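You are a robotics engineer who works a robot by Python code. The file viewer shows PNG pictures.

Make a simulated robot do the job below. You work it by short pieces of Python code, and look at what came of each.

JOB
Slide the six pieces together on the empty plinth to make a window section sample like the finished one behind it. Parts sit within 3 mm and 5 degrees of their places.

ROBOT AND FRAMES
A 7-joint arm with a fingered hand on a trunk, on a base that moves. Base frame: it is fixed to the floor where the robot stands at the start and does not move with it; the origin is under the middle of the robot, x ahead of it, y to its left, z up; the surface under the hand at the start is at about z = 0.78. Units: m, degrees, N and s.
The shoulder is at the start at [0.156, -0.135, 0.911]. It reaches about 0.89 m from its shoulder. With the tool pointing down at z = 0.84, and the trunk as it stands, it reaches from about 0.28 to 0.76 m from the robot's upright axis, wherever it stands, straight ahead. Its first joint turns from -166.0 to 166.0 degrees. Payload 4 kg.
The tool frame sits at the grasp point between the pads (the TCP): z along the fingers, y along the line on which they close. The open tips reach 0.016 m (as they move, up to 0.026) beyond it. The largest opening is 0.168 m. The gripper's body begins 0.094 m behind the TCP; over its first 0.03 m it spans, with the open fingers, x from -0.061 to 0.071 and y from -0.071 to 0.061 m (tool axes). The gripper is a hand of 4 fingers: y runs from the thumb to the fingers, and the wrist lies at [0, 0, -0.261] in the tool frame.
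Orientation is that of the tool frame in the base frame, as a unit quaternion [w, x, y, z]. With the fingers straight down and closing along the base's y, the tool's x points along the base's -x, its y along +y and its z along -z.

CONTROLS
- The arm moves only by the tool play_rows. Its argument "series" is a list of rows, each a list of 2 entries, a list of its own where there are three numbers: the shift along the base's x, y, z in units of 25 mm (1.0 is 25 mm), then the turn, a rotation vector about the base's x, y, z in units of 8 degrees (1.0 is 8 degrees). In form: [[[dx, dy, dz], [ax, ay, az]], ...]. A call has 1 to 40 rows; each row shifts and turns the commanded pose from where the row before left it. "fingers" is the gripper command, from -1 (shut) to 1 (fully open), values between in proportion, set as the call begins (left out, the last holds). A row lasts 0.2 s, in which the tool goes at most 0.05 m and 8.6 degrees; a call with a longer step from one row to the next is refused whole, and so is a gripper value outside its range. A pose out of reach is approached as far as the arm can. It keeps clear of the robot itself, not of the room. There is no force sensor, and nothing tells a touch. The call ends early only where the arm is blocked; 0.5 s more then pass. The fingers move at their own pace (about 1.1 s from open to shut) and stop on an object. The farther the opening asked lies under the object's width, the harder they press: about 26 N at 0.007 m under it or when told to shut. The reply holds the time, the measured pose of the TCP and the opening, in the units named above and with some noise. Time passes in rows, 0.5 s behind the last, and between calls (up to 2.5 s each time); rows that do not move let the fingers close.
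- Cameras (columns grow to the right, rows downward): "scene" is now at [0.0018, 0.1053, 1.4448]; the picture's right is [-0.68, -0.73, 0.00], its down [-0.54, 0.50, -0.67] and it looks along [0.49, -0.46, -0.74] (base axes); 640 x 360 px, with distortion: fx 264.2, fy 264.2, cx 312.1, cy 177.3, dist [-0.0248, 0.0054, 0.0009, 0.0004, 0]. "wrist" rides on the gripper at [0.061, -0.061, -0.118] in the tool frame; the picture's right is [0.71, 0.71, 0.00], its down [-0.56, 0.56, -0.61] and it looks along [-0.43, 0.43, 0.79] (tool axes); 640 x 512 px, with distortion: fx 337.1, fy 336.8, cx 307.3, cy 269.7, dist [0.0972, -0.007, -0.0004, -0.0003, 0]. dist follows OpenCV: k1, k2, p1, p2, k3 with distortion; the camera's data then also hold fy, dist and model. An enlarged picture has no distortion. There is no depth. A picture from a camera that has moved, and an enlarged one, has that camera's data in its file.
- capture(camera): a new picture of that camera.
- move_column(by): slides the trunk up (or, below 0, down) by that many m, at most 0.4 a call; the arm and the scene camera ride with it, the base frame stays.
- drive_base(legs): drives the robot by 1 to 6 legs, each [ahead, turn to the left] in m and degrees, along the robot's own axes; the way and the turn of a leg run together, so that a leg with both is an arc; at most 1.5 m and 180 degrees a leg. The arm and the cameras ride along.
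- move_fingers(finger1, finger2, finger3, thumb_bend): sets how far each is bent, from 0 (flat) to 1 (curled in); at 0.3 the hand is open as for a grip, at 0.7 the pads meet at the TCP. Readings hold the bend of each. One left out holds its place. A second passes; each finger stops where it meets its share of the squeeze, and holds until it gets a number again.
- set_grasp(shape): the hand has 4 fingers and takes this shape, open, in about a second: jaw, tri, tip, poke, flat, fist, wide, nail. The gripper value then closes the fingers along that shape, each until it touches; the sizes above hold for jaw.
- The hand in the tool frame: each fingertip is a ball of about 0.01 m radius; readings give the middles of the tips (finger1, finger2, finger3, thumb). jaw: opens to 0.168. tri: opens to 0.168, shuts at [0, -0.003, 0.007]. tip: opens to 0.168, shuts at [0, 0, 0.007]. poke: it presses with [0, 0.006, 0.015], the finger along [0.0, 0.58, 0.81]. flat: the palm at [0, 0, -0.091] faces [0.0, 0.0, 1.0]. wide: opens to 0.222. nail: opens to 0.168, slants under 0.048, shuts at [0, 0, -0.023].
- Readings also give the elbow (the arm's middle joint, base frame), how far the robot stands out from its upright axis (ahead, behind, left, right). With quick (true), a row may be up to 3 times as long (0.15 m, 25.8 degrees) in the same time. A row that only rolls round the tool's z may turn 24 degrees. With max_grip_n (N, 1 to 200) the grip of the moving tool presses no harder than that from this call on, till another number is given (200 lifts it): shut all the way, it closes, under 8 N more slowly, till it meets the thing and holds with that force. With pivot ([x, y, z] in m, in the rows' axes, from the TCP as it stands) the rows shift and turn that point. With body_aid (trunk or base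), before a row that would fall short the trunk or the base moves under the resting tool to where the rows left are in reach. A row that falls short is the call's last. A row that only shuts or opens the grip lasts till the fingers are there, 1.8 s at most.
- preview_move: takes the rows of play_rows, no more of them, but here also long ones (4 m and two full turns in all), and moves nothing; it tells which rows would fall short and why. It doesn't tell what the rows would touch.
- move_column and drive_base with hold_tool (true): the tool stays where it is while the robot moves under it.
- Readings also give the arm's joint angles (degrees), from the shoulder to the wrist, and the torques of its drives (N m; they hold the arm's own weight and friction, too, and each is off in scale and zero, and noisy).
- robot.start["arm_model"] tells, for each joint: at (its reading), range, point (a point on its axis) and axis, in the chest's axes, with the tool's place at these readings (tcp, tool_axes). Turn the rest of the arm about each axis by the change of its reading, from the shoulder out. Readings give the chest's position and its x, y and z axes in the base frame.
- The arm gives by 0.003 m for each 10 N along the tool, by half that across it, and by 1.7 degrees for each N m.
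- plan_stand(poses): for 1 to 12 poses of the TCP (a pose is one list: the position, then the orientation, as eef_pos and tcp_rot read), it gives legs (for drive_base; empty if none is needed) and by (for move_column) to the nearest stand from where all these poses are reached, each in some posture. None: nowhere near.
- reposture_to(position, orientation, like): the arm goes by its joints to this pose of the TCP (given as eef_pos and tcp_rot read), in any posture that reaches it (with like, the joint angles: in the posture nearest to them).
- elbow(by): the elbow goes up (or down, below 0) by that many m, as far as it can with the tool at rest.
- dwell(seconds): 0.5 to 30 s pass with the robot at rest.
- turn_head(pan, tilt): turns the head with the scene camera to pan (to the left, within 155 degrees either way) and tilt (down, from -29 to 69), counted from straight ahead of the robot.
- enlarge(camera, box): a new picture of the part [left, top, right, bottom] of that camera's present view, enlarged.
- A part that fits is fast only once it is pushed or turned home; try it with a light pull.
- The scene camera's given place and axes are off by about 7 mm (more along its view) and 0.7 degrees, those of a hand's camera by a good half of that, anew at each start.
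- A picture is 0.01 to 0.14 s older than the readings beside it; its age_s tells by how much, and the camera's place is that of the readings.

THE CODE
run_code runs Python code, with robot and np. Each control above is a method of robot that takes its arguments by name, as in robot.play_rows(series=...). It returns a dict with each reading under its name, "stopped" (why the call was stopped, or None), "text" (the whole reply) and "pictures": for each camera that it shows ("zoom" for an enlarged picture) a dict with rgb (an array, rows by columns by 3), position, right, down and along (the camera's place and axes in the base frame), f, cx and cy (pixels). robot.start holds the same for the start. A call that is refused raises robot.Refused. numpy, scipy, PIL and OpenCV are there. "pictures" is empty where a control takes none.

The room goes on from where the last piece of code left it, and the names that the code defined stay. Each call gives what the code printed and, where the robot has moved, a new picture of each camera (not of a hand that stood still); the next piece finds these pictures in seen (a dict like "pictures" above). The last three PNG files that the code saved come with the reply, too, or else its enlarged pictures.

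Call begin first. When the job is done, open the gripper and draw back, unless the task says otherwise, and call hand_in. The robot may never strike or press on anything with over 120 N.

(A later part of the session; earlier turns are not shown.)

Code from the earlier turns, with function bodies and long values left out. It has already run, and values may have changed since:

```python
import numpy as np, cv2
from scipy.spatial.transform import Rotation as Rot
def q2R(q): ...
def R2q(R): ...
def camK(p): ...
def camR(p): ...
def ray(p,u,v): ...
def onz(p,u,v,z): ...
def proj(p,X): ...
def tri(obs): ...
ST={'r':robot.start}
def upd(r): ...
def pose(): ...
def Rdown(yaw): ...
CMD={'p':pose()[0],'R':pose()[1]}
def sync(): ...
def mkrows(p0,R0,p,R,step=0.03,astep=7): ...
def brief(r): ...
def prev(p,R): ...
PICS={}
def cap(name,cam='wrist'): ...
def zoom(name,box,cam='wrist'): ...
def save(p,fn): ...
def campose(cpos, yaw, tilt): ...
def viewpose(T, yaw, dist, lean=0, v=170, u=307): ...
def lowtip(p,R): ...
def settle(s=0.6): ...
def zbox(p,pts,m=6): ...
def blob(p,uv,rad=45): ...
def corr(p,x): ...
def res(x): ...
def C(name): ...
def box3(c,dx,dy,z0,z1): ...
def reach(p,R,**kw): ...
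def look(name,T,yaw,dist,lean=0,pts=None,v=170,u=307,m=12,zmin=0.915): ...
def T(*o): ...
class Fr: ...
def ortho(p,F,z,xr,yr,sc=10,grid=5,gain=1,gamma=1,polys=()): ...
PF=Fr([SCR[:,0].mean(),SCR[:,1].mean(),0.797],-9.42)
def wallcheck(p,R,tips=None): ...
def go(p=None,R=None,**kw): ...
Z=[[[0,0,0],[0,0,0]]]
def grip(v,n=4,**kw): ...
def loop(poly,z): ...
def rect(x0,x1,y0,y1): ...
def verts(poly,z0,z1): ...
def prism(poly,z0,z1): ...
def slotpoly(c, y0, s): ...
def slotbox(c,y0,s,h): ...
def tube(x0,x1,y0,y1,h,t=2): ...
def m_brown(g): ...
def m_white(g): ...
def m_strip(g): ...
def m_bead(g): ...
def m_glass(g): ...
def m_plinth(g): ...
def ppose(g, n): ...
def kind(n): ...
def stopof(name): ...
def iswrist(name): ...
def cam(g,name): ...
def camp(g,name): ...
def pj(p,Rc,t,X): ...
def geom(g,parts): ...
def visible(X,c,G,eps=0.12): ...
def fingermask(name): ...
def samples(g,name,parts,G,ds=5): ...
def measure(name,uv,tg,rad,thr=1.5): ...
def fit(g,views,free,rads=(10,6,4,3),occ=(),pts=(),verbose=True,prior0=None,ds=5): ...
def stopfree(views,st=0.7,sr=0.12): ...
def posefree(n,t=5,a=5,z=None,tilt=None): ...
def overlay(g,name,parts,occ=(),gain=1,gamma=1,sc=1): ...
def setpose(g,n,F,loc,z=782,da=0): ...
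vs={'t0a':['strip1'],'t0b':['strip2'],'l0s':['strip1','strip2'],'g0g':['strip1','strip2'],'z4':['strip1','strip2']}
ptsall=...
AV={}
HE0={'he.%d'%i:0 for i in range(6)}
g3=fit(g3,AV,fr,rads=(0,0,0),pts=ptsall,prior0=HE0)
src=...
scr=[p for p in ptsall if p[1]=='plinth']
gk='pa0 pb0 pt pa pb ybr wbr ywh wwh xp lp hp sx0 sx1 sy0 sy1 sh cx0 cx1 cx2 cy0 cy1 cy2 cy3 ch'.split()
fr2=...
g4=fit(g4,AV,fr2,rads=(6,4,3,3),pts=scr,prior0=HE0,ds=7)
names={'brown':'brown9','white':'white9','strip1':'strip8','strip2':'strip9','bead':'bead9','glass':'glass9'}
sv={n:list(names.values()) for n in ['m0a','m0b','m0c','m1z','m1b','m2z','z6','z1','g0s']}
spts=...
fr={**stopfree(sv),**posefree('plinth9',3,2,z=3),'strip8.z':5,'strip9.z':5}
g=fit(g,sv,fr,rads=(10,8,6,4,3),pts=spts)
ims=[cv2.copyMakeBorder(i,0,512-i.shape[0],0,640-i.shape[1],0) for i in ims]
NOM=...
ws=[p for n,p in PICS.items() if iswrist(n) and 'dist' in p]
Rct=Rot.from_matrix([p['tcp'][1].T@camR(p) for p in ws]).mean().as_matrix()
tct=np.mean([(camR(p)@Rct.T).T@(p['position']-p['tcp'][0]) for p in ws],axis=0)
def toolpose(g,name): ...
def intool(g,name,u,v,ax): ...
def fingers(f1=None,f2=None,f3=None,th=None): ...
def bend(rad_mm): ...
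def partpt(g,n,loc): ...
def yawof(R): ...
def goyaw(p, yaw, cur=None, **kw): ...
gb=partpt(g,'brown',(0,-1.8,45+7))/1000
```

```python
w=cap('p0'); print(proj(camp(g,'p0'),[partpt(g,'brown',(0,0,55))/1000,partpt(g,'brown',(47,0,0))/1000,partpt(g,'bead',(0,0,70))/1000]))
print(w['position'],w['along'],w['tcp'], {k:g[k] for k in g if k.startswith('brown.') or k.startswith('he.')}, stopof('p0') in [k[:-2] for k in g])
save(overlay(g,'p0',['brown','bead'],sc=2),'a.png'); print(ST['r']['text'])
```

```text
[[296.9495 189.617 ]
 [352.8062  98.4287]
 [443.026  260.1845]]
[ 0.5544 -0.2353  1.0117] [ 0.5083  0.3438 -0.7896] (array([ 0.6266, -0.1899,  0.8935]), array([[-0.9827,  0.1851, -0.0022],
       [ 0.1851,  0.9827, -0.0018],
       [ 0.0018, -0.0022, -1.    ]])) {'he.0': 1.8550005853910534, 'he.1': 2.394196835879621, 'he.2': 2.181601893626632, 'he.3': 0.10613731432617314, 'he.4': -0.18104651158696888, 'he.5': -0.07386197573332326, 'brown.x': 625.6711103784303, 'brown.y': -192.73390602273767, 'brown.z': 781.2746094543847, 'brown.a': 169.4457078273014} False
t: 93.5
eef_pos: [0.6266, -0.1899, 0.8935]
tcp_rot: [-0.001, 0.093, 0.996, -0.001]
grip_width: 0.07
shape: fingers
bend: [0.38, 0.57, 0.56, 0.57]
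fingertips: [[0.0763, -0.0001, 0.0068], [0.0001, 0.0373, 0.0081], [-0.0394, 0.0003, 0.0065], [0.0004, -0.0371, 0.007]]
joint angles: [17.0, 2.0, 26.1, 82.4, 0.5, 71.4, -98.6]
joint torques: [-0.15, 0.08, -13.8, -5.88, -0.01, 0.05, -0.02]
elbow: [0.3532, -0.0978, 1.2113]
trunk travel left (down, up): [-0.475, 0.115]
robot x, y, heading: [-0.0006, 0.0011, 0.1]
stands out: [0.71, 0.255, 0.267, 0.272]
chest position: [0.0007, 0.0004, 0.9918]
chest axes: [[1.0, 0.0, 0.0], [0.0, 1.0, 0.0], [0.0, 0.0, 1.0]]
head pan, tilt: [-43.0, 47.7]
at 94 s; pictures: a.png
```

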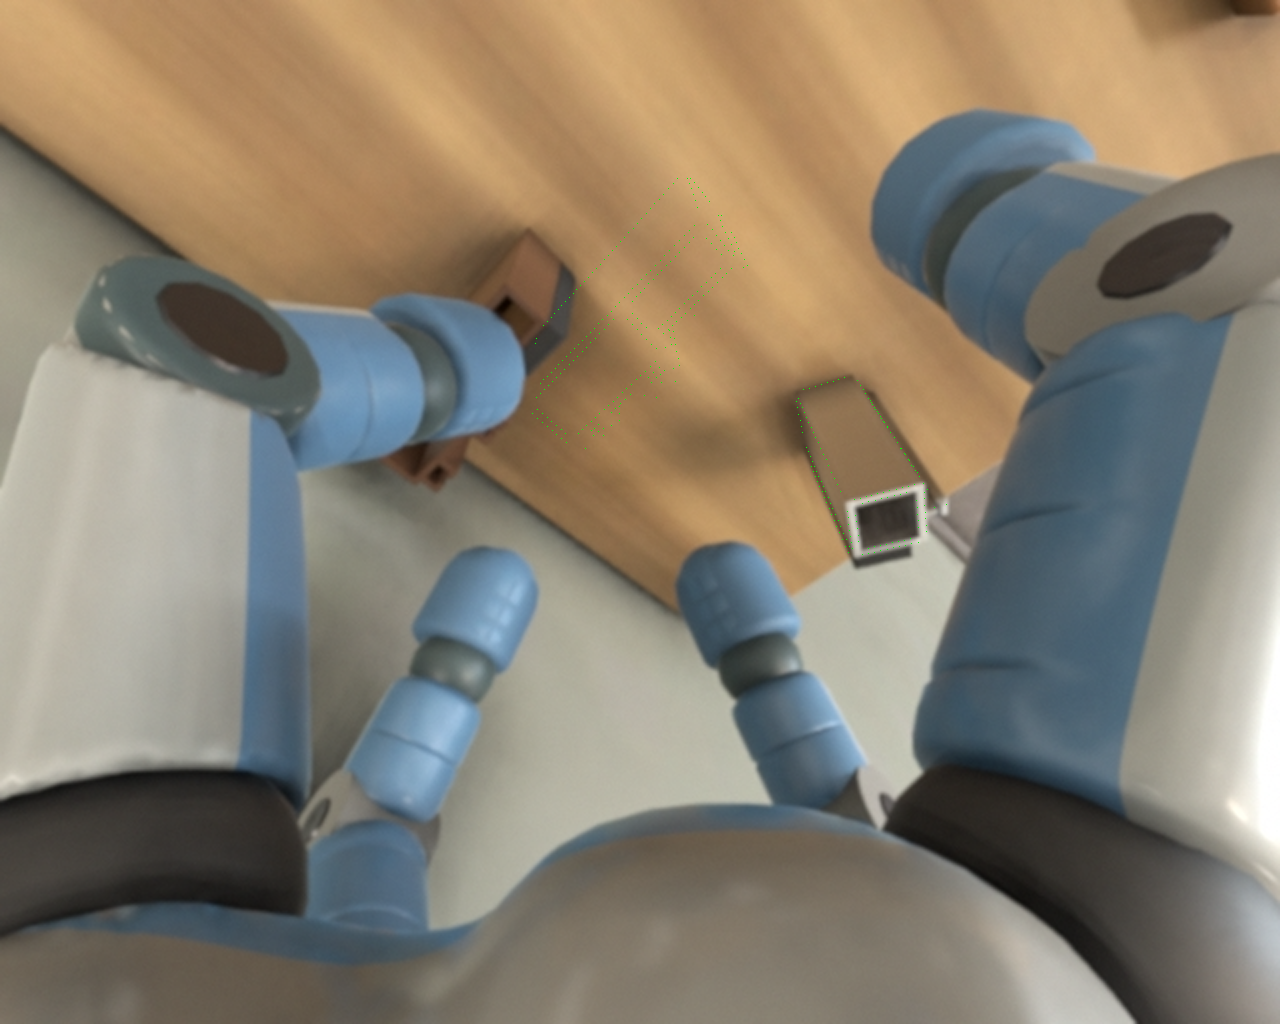

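```python
go(CMD['p']+[-0.03,0,0.05]); settle(); w=cap('p1'); cap('p1s','scene')
ims=[overlay(g,n,['brown','bead']) for n in ['b2','f1','m0','p1']]
save(np.vstack([np.hstack(ims[:2]),np.hstack(ims[2:])]),'a.png')
```

```text
t 94.4 pos [ 0.597  -0.1863  0.9424] err mm [ 1.   4.7 -0.9] rot err [-0.2  0.  -0.2] w 0.07 stop None
at 95 s; pictures: scene, wrist, a.png
```

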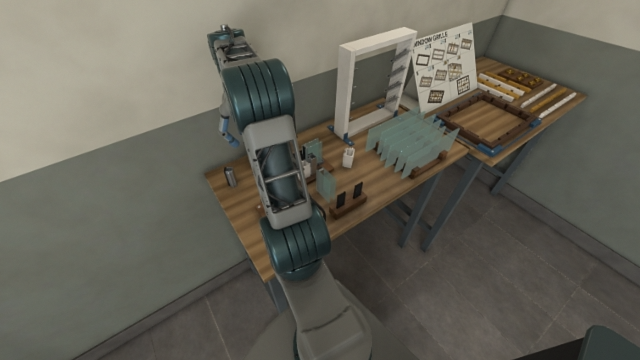

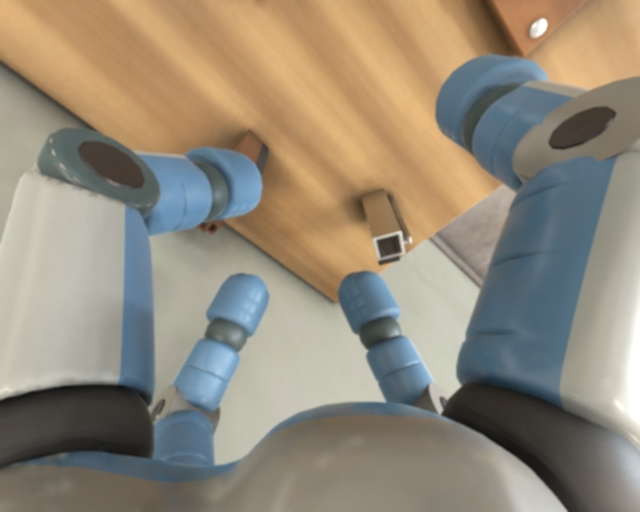

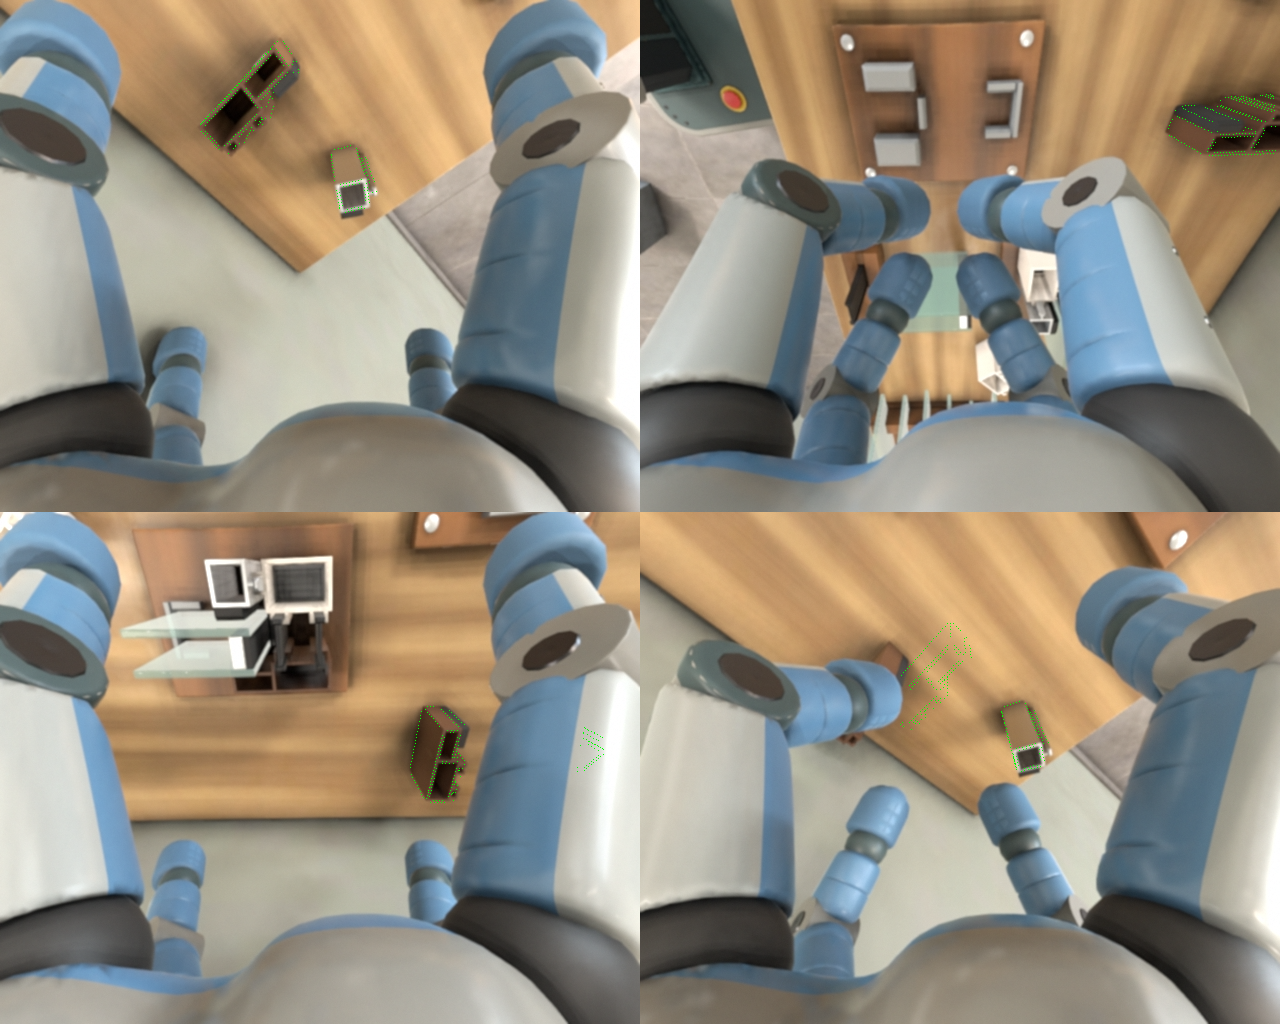

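```python
print(onz(camp(g,'p0'),264,115,0.7815),onz(camp(g,'p0'),218,245,0.8365),partpt(g,'brown',(47,10,0)),partpt(g,'brown',(-17.5,-16,55)))
b0_=onz(camp(g,'p0'),264,115,0.7815); b1_=onz(camp(g,'p0'),218,245,0.8365)
BR=np.array([(b0_[0]+b1_[0])/2,(b0_[1]+b1_[1])/2,0.82]); bp=box3(BR,0.045,0.03,0.78,0.836)
goyaw([BR[0]-0.04,BR[1]+0.005,0.955],-55,astep=8); settle(); w=cap('p2'); zoom('p2z',zbox(w,bp,0))
```

```text
[ 0.6178 -0.2243  0.7815] [ 0.6838 -0.213   0.8365] [ 577.6346 -193.9559  781.2746] [ 645.8057 -180.21    836.2746]
t 96.7 pos [ 0.6117 -0.2118  0.9537] err mm [ 0.9  1.9 -1.3] rot err [-0.   0.2 -0.3] w 0.07 stop None
at 97 s; pictures: scene, wrist, 191_zoom.png
```

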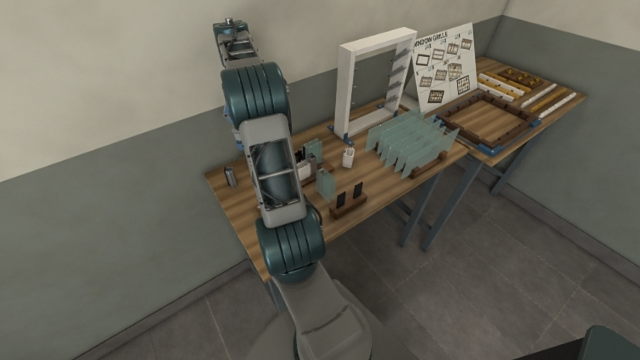

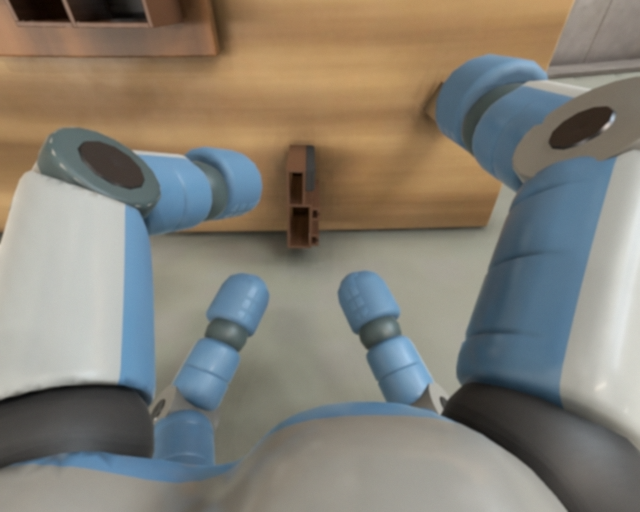

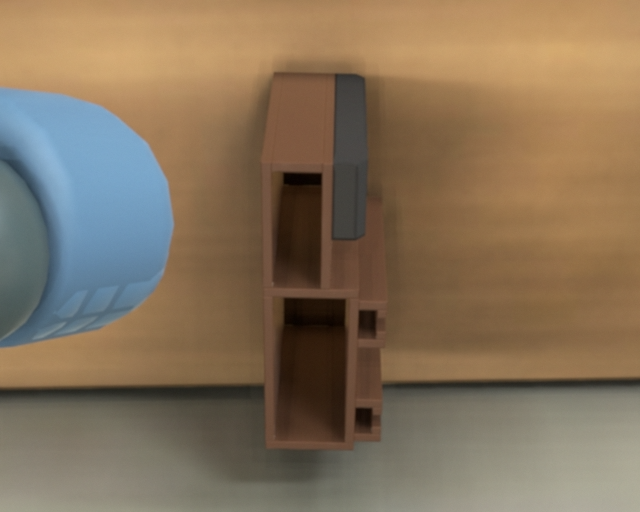

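```python
pts=[('p2z','brown',(47,10,55),262,164),('p2z','brown',(-20,10,55),266,449),('p2z','brown',(-20,-10,55),354,449),('p2z','brown',(47,10,0),273,73)]
v={'p2z':['brown']}
g=fit(g,v,posefree('brown',60,20),rads=(0,0),pts=pts); g=fit(g,v,posefree('brown',2,2),rads=(5,3,3))
print(PF.l(partpt(g,'brown',(0,0,0))/1000),PF.l(partpt(g,'brown',(-20,0,0))/1000))
c=camp(g,'p2z'); print('table edge',PF.l(onz(c,10,389,0.7815)),PF.l(onz(c,630,380,0.7815)))
for n in ['p0','l0','f1']: pass
print('f3 knuckle',intool(g,'p0',160,408,1),intool(g,'p0',150,420,1),'thumb knuckle',intool(g,'p0',100,165,0))
save(overlay(g,'p2z',['brown']),'a.png')
```

```text
pts [[-1, -1], [0, 0], [0, 2], [1, -1]]
n 8 med|r| 0.79 brown.x=665.18(0.23) brown.y=-225.83(0.24) brown.a=168.64(0.36)
n 481 med|r| 0.38 brown.x=664.88(0.07) brown.y=-226.00(0.05) brown.a=168.50(0.10)
[279.64   -40.337  -15.7254] [299.6269 -41.0613 -15.7254]
table edge [ 316.1286 -123.9179  -15.5   ] [315.1657  43.5859 -15.5   ]
f3 knuckle [-94.6643  -0.     -29.7778] [-100.9796    0.      -32.877 ] thumb knuckle [  0.     -71.0634 -32.4281]
at 97 s; pictures: a.png
```

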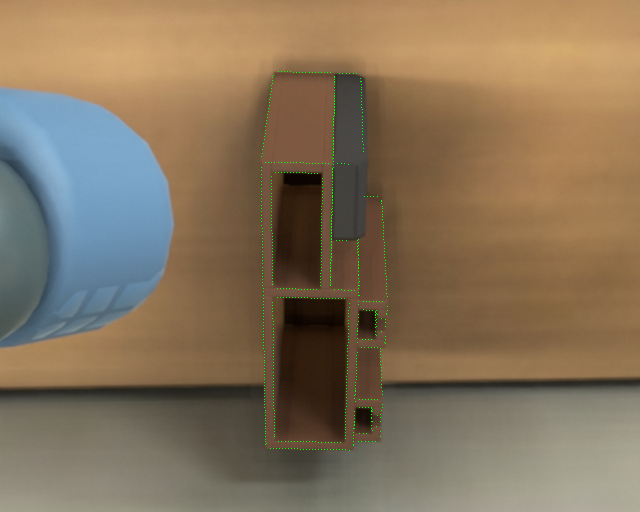

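```python
go([0.50,-0.17,0.97])
ims=[]
for b in [0.8,0.9,1.0,0.15,0.0]:
    fingers(f1=b,f3=None if b>0.5 else b)
    if b in (0.8,1.0,0.15,0.0): ims.append(cap('ft')['rgb'])
save(np.vstack([np.hstack(ims[:2]),np.hstack(ims[2:])]),'a.png')
```

```text
t 98.8 pos [ 0.5002 -0.1682  0.9704] err mm [0.2 1.8 0.4] rot err [ 0.   0.  -0.2] w 0.07 stop None
bend [0.6, 0.57, 0.56, 0.57] w 0.0331 tips [[32.0, -0.3, 5.1], [0.1, 37.3, 8.1], [-39.4, 0.3, 6.5], [0.4, -37.1, 7.0]] None
bend [0.85, 0.57, 0.56, 0.57] w 0.0339 tips [[-14.0, -0.6, -22.3], [0.1, 37.3, 8.1], [-39.4, 0.3, 6.5], [0.4, -37.1, 7.0]] None
bend [0.99, 0.57, 0.56, 0.57] w 0.0577 tips [[-24.0, -0.4, -50.7], [0.1, 37.3, 8.1], [-39.4, 0.3, 6.5], [0.4, -37.1, 7.0]] None
bend [0.8, 0.57, 0.33, 0.57] w 0.0283 tips [[-2.3, -0.1, -16.2], [0.1, 37.3, 8.1], [-87.5, 0.2, 4.6], [0.4, -37.1, 7.0]] None
bend [0.53, 0.57, 0.12, 0.57] w 0.0433 tips [[45.4, 0.8, 6.3], [0.1, 37.3, 8.1], [-115.4, 0.0, -8.1], [0.4, -37.1, 7.0]] None
at 105 s; pictures: scene, wrist, a.png
```

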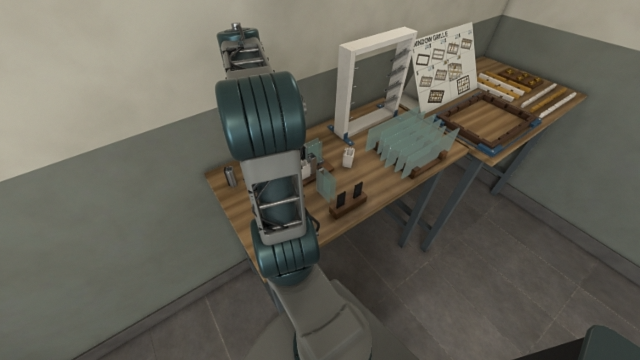

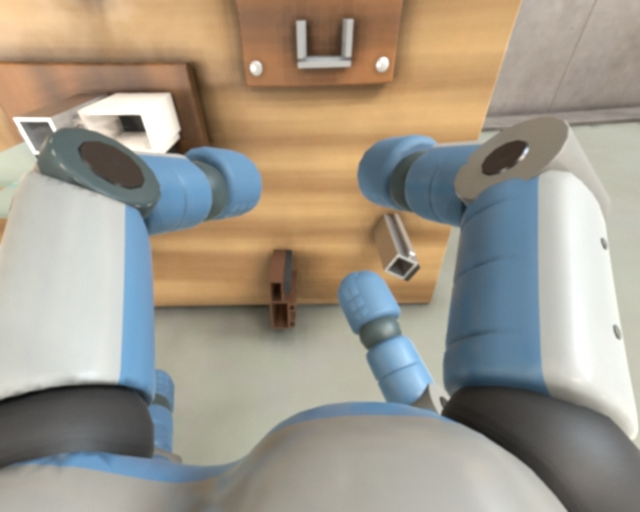

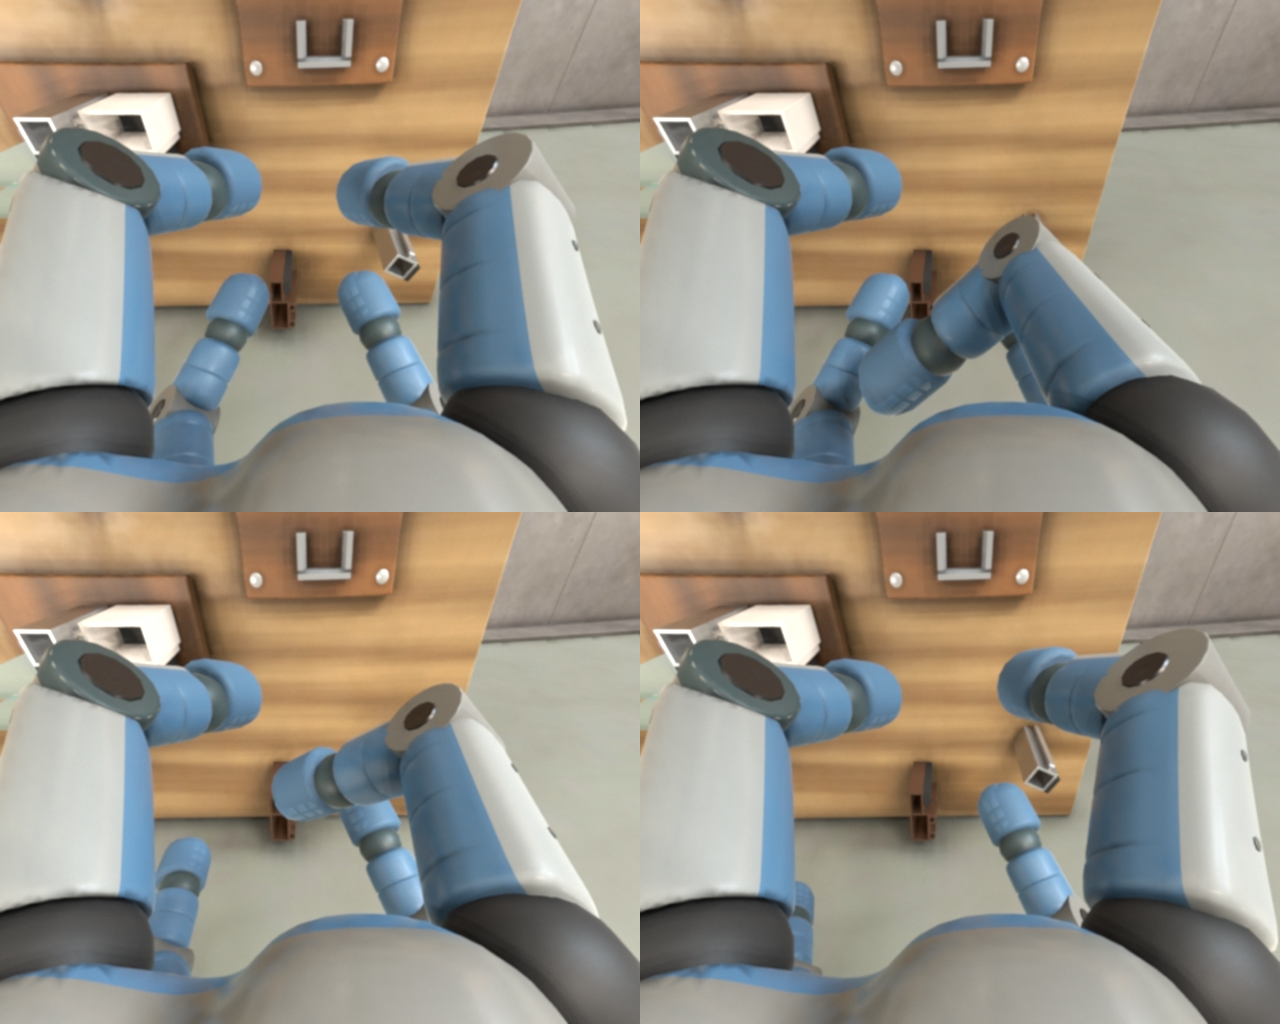

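```python
def fingers(f1=None,f2=None,f3=None,th=None,wait=True):
    kw={k:float(v) for k,v in dict(finger1=f1,finger2=f2,finger3=f3,thumb_bend=th).items() if v is not None}
    r=upd(robot.move_fingers(**kw))
    for i in range(8 if wait else 0):
        b=r['bend']; r=upd(robot.dwell(seconds=0.6))
        if np.abs(np.array(r['bend'])-b).max()<0.005: break
    print('bend',r['bend'],'tips',np.round(np.array(r['fingertips'])*1000,1).tolist(),r['stopped']); return r
print('knuckle at 1.0',intool(g,'p2',367,243,1))
fingers(f1=0.45,f3=1.0,f2=0.585,th=0.585)
def tilted(yaw,t): return Rdown(yaw)@Rot.from_euler('y',t,degrees=True).as_matrix()
Rg=tilted(g['brown.a']-180,-10); print(Rg[:,2])
pg=partpt(g,'brown',(39,0,43))/1000-Rg[:,2]*0.007; print(pg,PF.l(pg))
go(pg+[-0.02,0,0.08],Rg); CMD['yaw']=g['brown.a']-180
go(pg+[0,0,0.035],Rg); settle(); w=cap('p3'); print(ST['r']['joint angles'],ST['r']['fingertips'])
save(overlay(g,'p3',['brown','bead'],sc=2),'a.png')
```

```text
knuckle at 1.0 [ 30.611    0.     -23.9147]
bend [0.45, 0.58, 1.0, 0.58] tips [[62.5, 0.0, 6.3], [0.1, 34.3, 7.2], [22.6, -0.2, -51.8], [-0.2, -35.0, 7.1]] None
[ 0.1702 -0.0346 -0.9848]
[ 0.6255 -0.218   0.8312] [239.4509 -38.8807  34.1683]
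t 113.4 pos [ 0.6047 -0.2156  0.9088] err mm [-0.8  2.4 -2.4] rot err [-0.2  0.2  0.1] w 0.0558 stop None
t 114.3 pos [ 0.6266 -0.2162  0.8656] err mm [ 1.1  1.8 -0.6] rot err [-0.2  0.1 -0.2] w 0.0558 stop None
[17.0, 6.9, 20.6, 97.1, -2.9, 52.5, -99.8] [[0.0625, 0.0, 0.0063], [0.0001, 0.0343, 0.0072], [0.0226, -0.0002, -0.0518], [-0.0002, -0.035, 0.0071]]
at 115 s; pictures: scene, wrist, a.png
```

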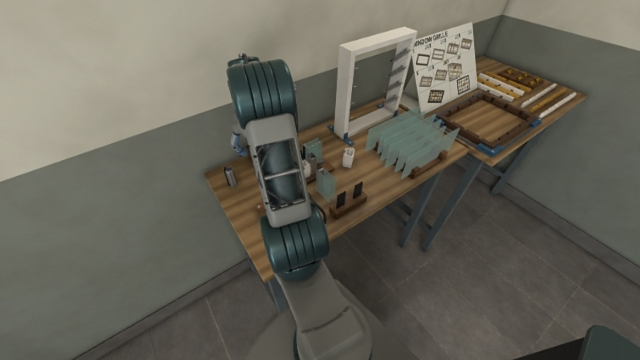

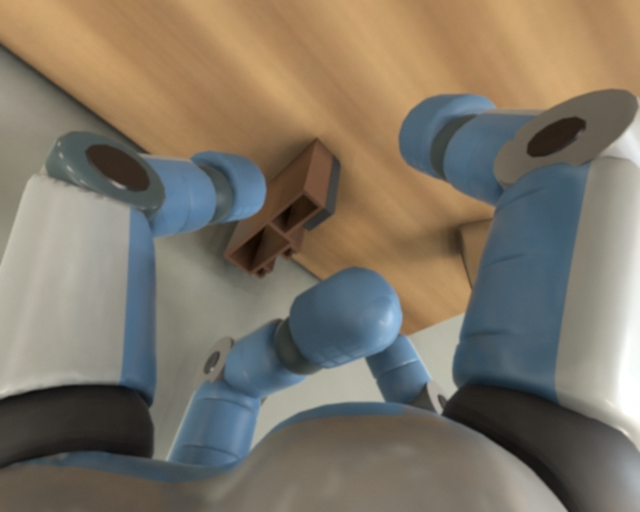

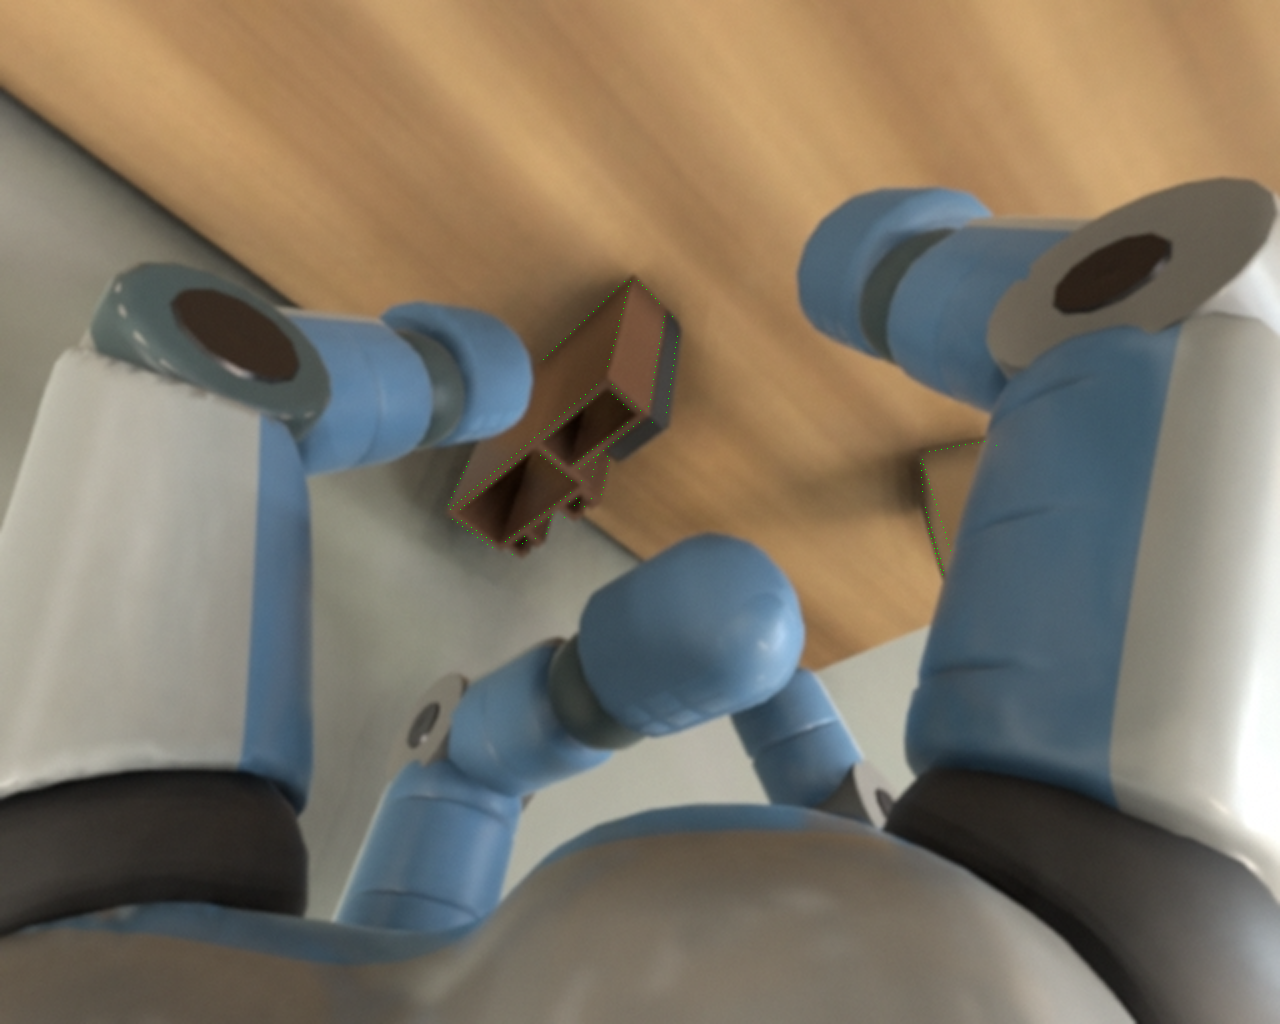

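```python
def pose():
    r=ST['r']; return np.array(r['eef_pos'],float), q2R(r['tcp_rot'])
def nudge(dp,drv=(0,0,0),n=1):
    return upd(robot.play_rows(series=[[(np.array(dp)/0.025/n).tolist(),(np.array(drv)/8/n).tolist()]]*n))
def trim(tol=0.0006,n=2,verbose=True,z=True):
    for i in range(n):
        p,R=pose(); e=CMD['p']-p; a=np.degrees(Rot.from_matrix(CMD['R']@R.T).as_rotvec())
        if not z: e[2]=0
        if np.abs(e).max()<tol and np.abs(a).max()<0.25: break
        assert np.abs(e).max()<0.008
        nudge(e,a*(np.abs(a)>0.12)); settle(0.5)
    if verbose: brief(ST['r'])
trim()
go(pg,step=0.012); settle(0.5); trim()
robot.play_rows(series=Z,max_grip_n=15)
r=fingers(f2=0.72,th=0.72); print(r['text'])
w=cap('p4'); save(overlay(g,'p4',['brown'],sc=2),'a.png')
```

```text
t 117.1 pos [ 0.6261 -0.2194  0.867 ] err mm [ 0.6 -1.4  0.8] rot err [ 0.5  0.1 -0.1] w 0.0558 stop None
t 118.1 pos [ 0.6255 -0.2184  0.8314] err mm [ 0.  -0.4  0.2] rot err [ 0.5  0.1 -0.1] w 0.0558 stop None
t 120.7 pos [ 0.6254 -0.2186  0.8325] err mm [-0.1 -0.6  1.3] rot err [-0.4  0.2  0.3] w 0.0558 stop None
bend [0.45, 0.58, 1.0, 0.72] tips [[62.5, 0.0, 6.3], [0.7, 32.2, 11.0], [22.6, -0.2, -51.8], [-0.7, -3.1, 3.5]] None
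t: 123.5
eef_pos: [0.6254, -0.2185, 0.8326]
tcp_rot: [0.086, 0.097, 0.992, -0.011]
grip_width: 0.0471
shape: fingers
bend: [0.45, 0.58, 1.0, 0.72]
fingertips: [[0.0625, 0.0, 0.0063], [0.0007, 0.0322, 0.011], [0.0226, -0.0002, -0.0518], [-0.0007, -0.0031, 0.0035]]
joint angles: [17.3, 6.8, 23.4, 100.1, -2.8, 46.8, -100.8]
joint torques: [0.11, 0.14, -12.53, -5.7, 0.09, -0.2, -0.04]
elbow: [0.3468, -0.1042, 1.2168]
trunk travel left (down, up): [-0.475, 0.115]
robot x, y, heading: [-0.0006, 0.0011, 0.1]
stands out: [0.667, 0.255, 0.267, 0.283]
chest position: [-0.0008, -0.0002, 0.9912]
chest axes: [[1.0, 0.0, 0.0], [0.0, 1.0, 0.0], [0.0, 0.0, 1.0]]
head pan, tilt: [-43.0, 47.7]
at 124 s; pictures: scene, wrist, a.png
```

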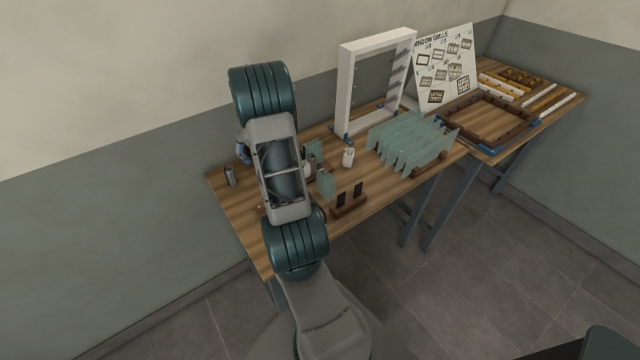

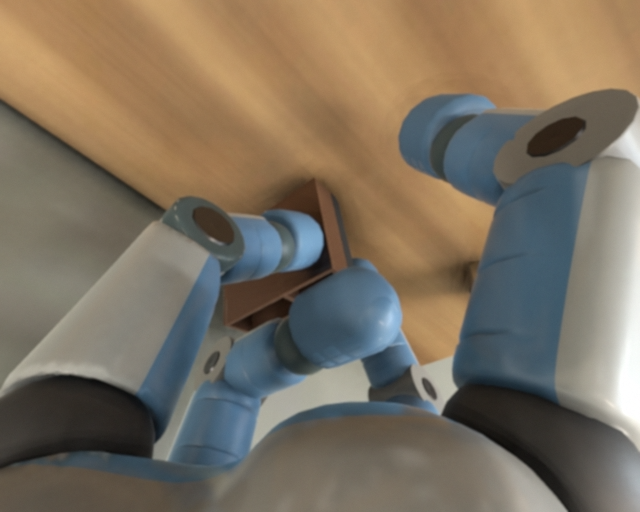

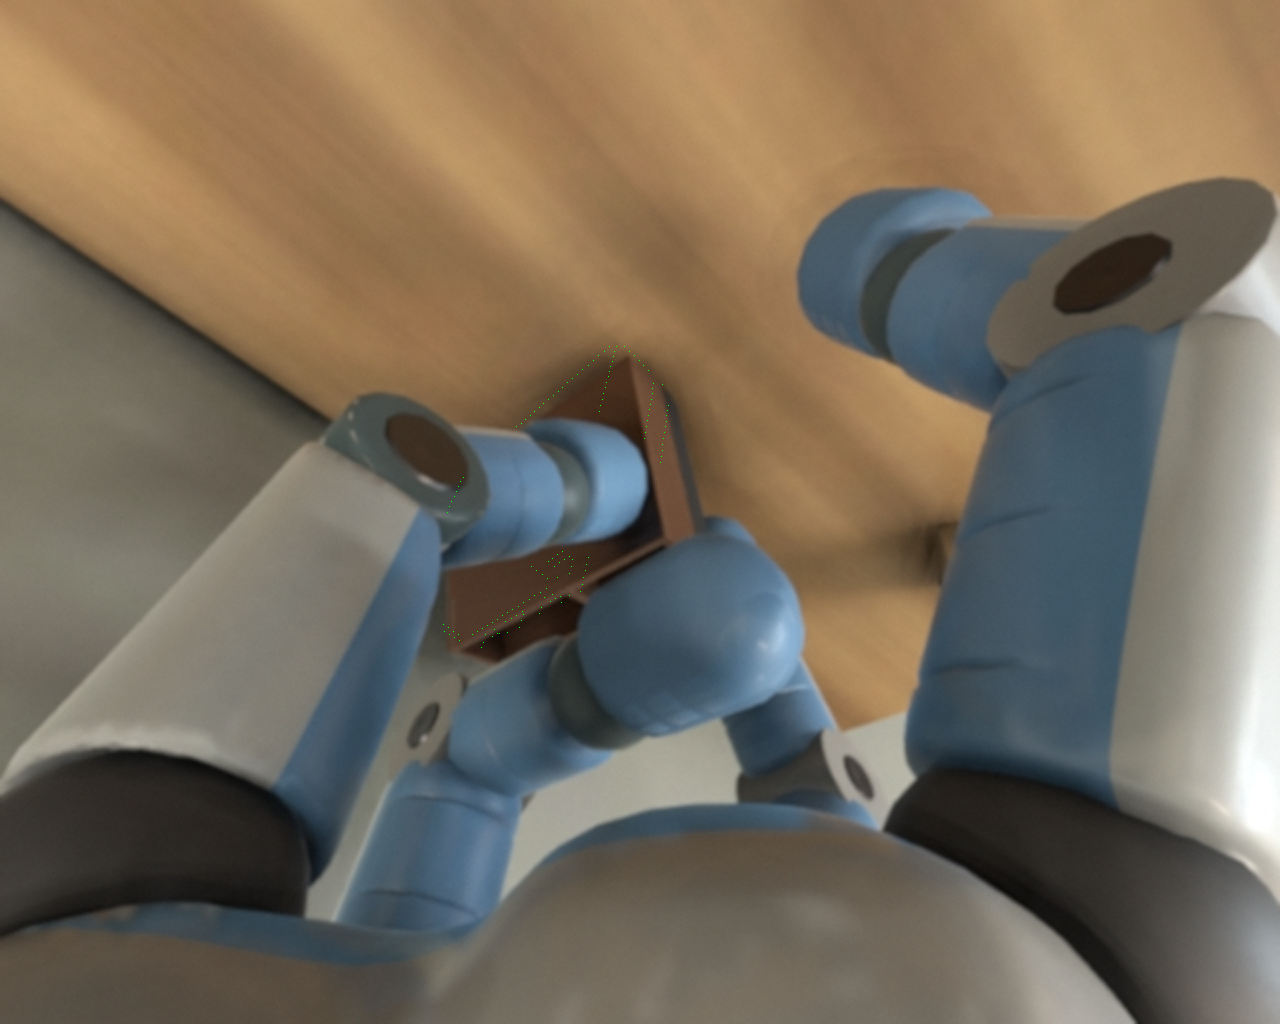

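```python
ims=[]
for b in [0.695,0.675,0.655]:
    fingers(th=b); ims.append(overlay(g,(cap('p5'),'p5')[1],['brown']))
save(np.hstack(ims),'a.png')
```

```text
bend [0.45, 0.58, 1.0, 0.71] tips [[62.5, 0.0, 6.3], [0.7, 32.2, 11.0], [22.6, -0.2, -51.8], [0.0, -9.9, 5.8]] None
bend [0.45, 0.58, 1.0, 0.67] tips [[62.5, 0.0, 6.3], [0.7, 32.2, 11.0], [22.6, -0.2, -51.8], [0.4, -14.6, 6.0]] None
bend [0.45, 0.58, 1.0, 0.64] tips [[62.5, 0.0, 6.3], [0.7, 32.2, 11.0], [22.6, -0.2, -51.8], [-0.1, -20.3, 6.0]] None
at 128 s; pictures: scene, wrist, a.png
```

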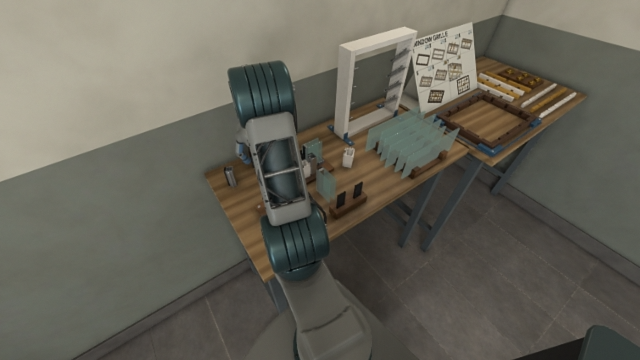

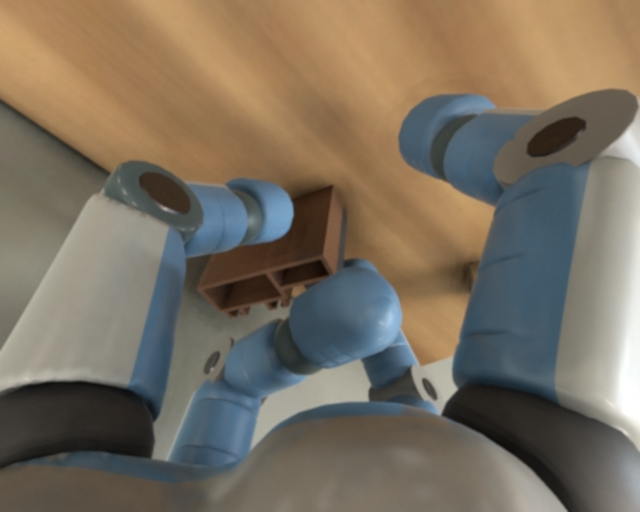

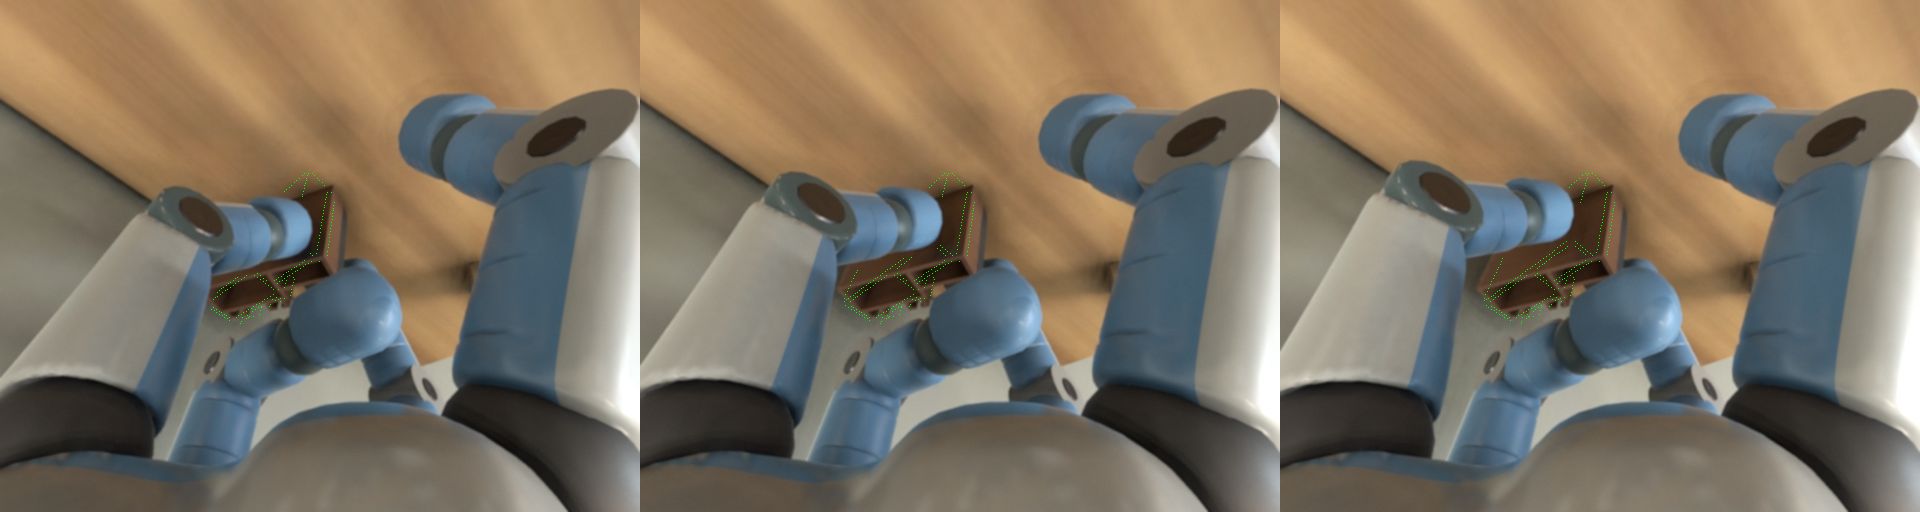

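```python
fingers(f2=0.56,th=0.57); go(CMD['p']+[0,0,0.03]); settle(); w=cap('p6'); zoom('p6z',[205,125,365,300])
```

```text
bend [0.45, 0.56, 1.0, 0.56] tips [[62.5, 0.0, 6.3], [0.2, 38.4, 7.2], [22.6, -0.2, -51.8], [-0.2, -37.7, 6.7]] None
t 131.9 pos [ 0.6223 -0.2185  0.8608] err mm [-3.2 -0.5 -0.4] rot err [-0.4  0.   0.3] w 0.0579 stop None
at 133 s; pictures: scene, wrist, 251_zoom.png
```

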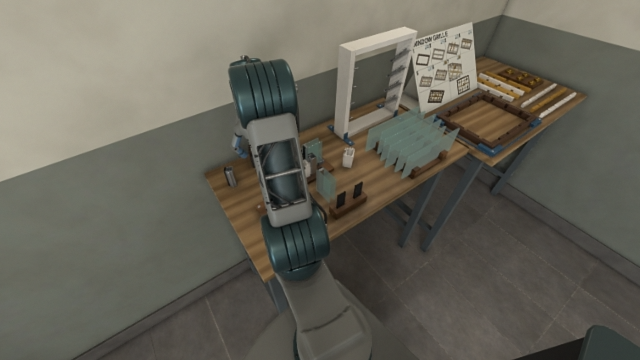

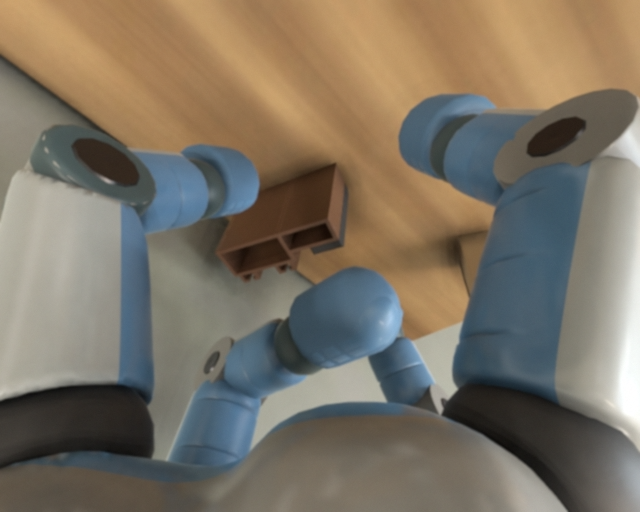

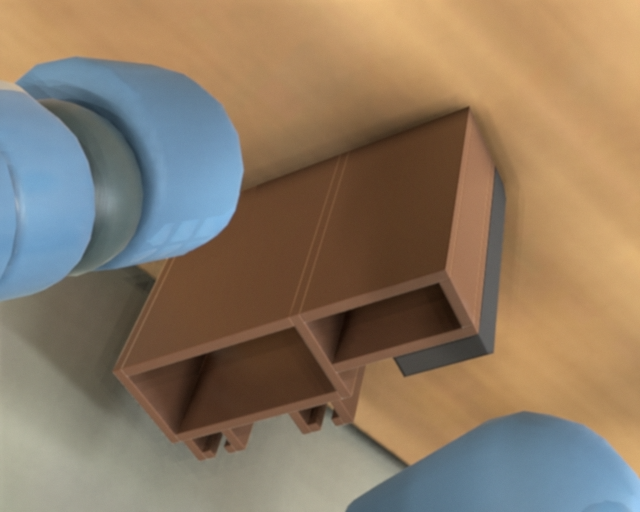

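```python
pts=[('p6z','brown',(47,10,55),445,270),('p6z','brown',(-20,10,55),113,372),('p6z','brown',(-20,-10,55),174,443),('p6z','brown',(47,10,0),469,106)]
v={'p6z':['brown']}
g=fit(g,v,posefree('brown',60,30),rads=(0,0,0),pts=pts); g=fit(g,v,posefree('brown',2,2,z=1,tilt=1),rads=(5,3,3))
g['brown.rx']=g['brown.ry']=0
Rg=tilted(g['brown.a']-180,-10)
pg=partpt(g,'brown',(39,0,43))/1000-Rg[:,2]*0.007; print(pg,PF.l(pg))
go(pg+[0,0,0.03],Rg); CMD['yaw']=g['brown.a']-180
go(pg+[0,0,0.008],step=0.012); settle(0.5); trim(n=1); go(pg); settle(0.5); brief(ST['r'])
fingers(f2=0.635,th=0.635)
w=cap('p7'); save(overlay(g,'p7',['brown'],sc=2),'a.png')
```

```text
pts [[1, -1], [-1, 1], [-2, 2], [1, -1]]
n 8 med|r| 1.05 brown.x=661.24(0.23) brown.y=-227.78(0.21) brown.a=148.86(0.33)
n 567 med|r| 0.34 brown.x=661.71(0.18) brown.y=-227.73(0.10) brown.a=148.74(0.12) brown.z=780.31(0.20) brown.rx=0.01(0.10) brown.ry=-0.17(0.13)
[ 0.6273 -0.2069  0.8302] [239.467  -27.5979  33.2064]
t 133.6 pos [ 0.625  -0.2079  0.8585] err mm [-2.3 -1.  -1.7] rot err [-0.   0.1  0.3] w 0.0579 stop None
t 134.4 pos [ 0.6246 -0.2084  0.8382] err mm [-2.7 -1.5 -0. ] rot err [-0.1  0.1  0.5] w 0.0579 stop None
t 135.9 pos [ 0.6282 -0.2073  0.8383] err mm [ 0.9 -0.4  0.1] rot err [-0.1  0.1 -0.1] w 0.0579 stop None
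t 136.6 pos [ 0.6273 -0.2071  0.8306] err mm [-0.  -0.2  0.4] rot err [-0.1  0.1 -0.1] w 0.0579 stop None
t 137.1 pos [ 0.6276 -0.2072  0.8303] err mm [ 0.3 -0.3  0.1] rot err [-0.1  0.1 -0.1] w 0.0579 stop None
bend [0.45, 0.63, 1.0, 0.63] tips [[62.5, 0.0, 6.3], [-0.6, 24.0, 6.9], [22.6, -0.2, -51.8], [0.3, -24.0, 7.0]] None
at 139 s; pictures: scene, wrist, a.png
```

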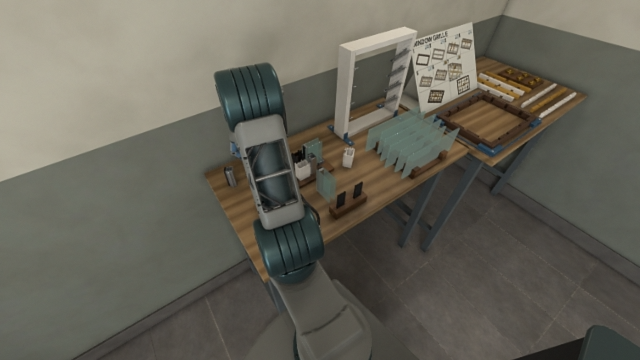

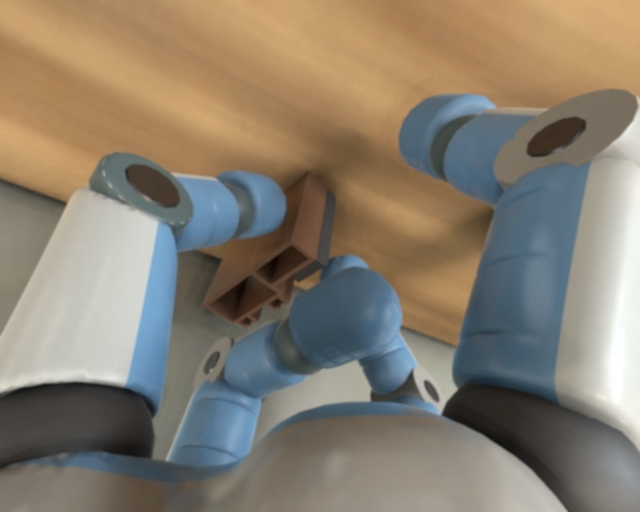

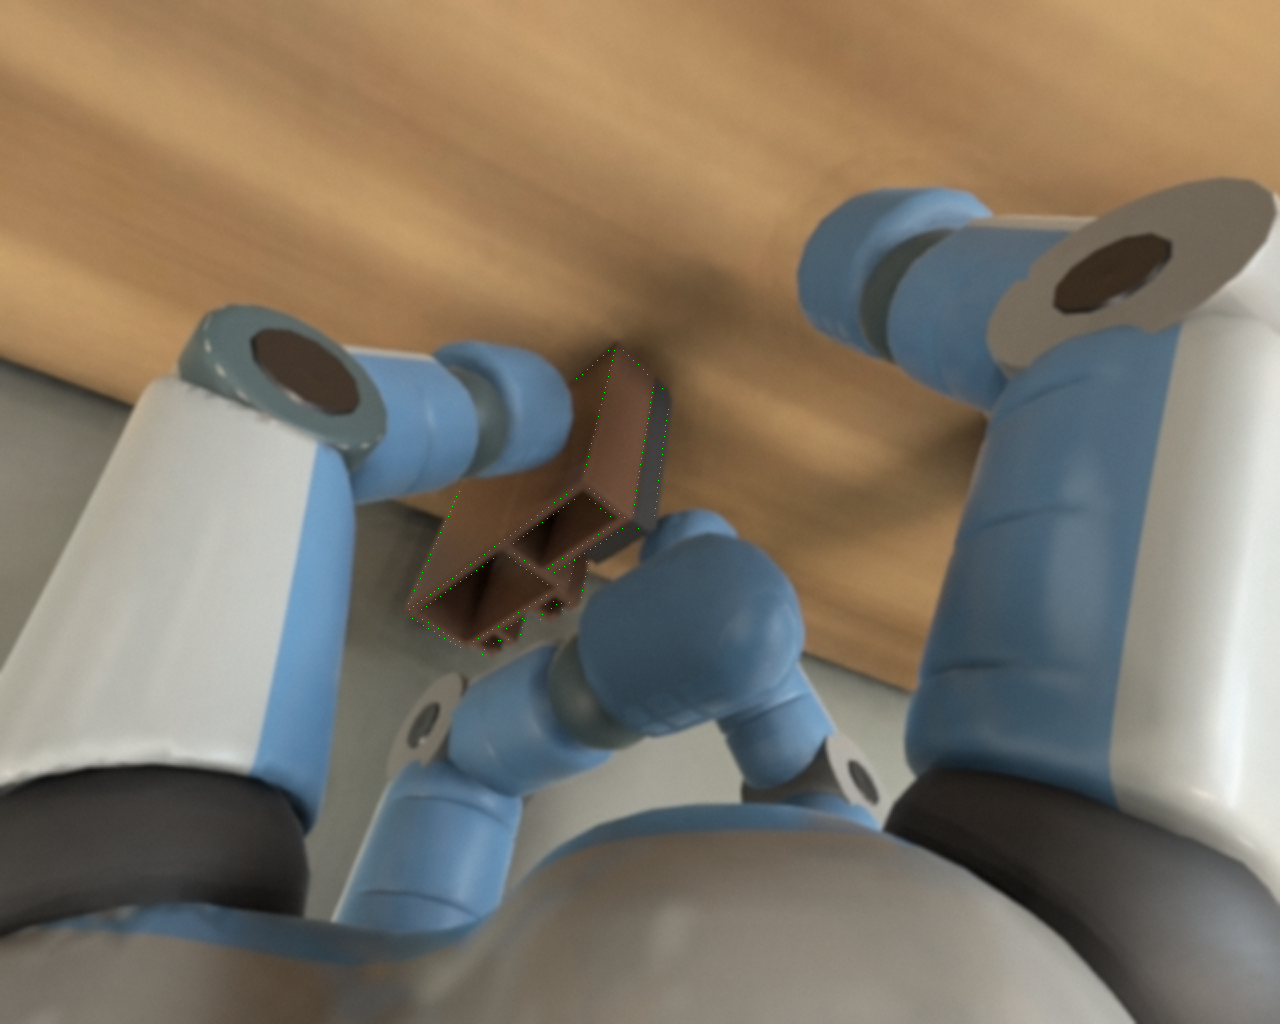

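```python
fingers(f2=0.652,th=0.652); r=fingers(f2=0.668,th=0.660); print(r['grip_width'])
w=cap('p8'); zoom('p8z',[190,160,400,330]); v={'p8z':['brown']}
gt=fit(g,v,posefree('brown',2,2,z=1,tilt=3),rads=(8,5,3,3)); save(overlay(gt,'p8z',['brown']),'a.png')
```

```text
bend [0.45, 0.65, 1.0, 0.65] tips [[62.5, 0.0, 6.3], [-0.9, 19.9, 7.3], [22.6, -0.2, -51.8], [0.8, -19.9, 6.8]] None
bend [0.45, 0.66, 1.0, 0.65] tips [[62.5, 0.0, 6.3], [0.3, 18.2, 6.1], [22.6, -0.2, -51.8], [-0.4, -18.5, 5.8]] None
0.0498
n 598 med|r| 0.47 brown.x=659.22(0.20) brown.y=-228.47(0.09) brown.a=147.49(0.08) brown.z=780.72(0.15) brown.rx=1.48(0.11) brown.ry=-0.71(0.09)
at 143 s; pictures: scene, wrist, a.png
```

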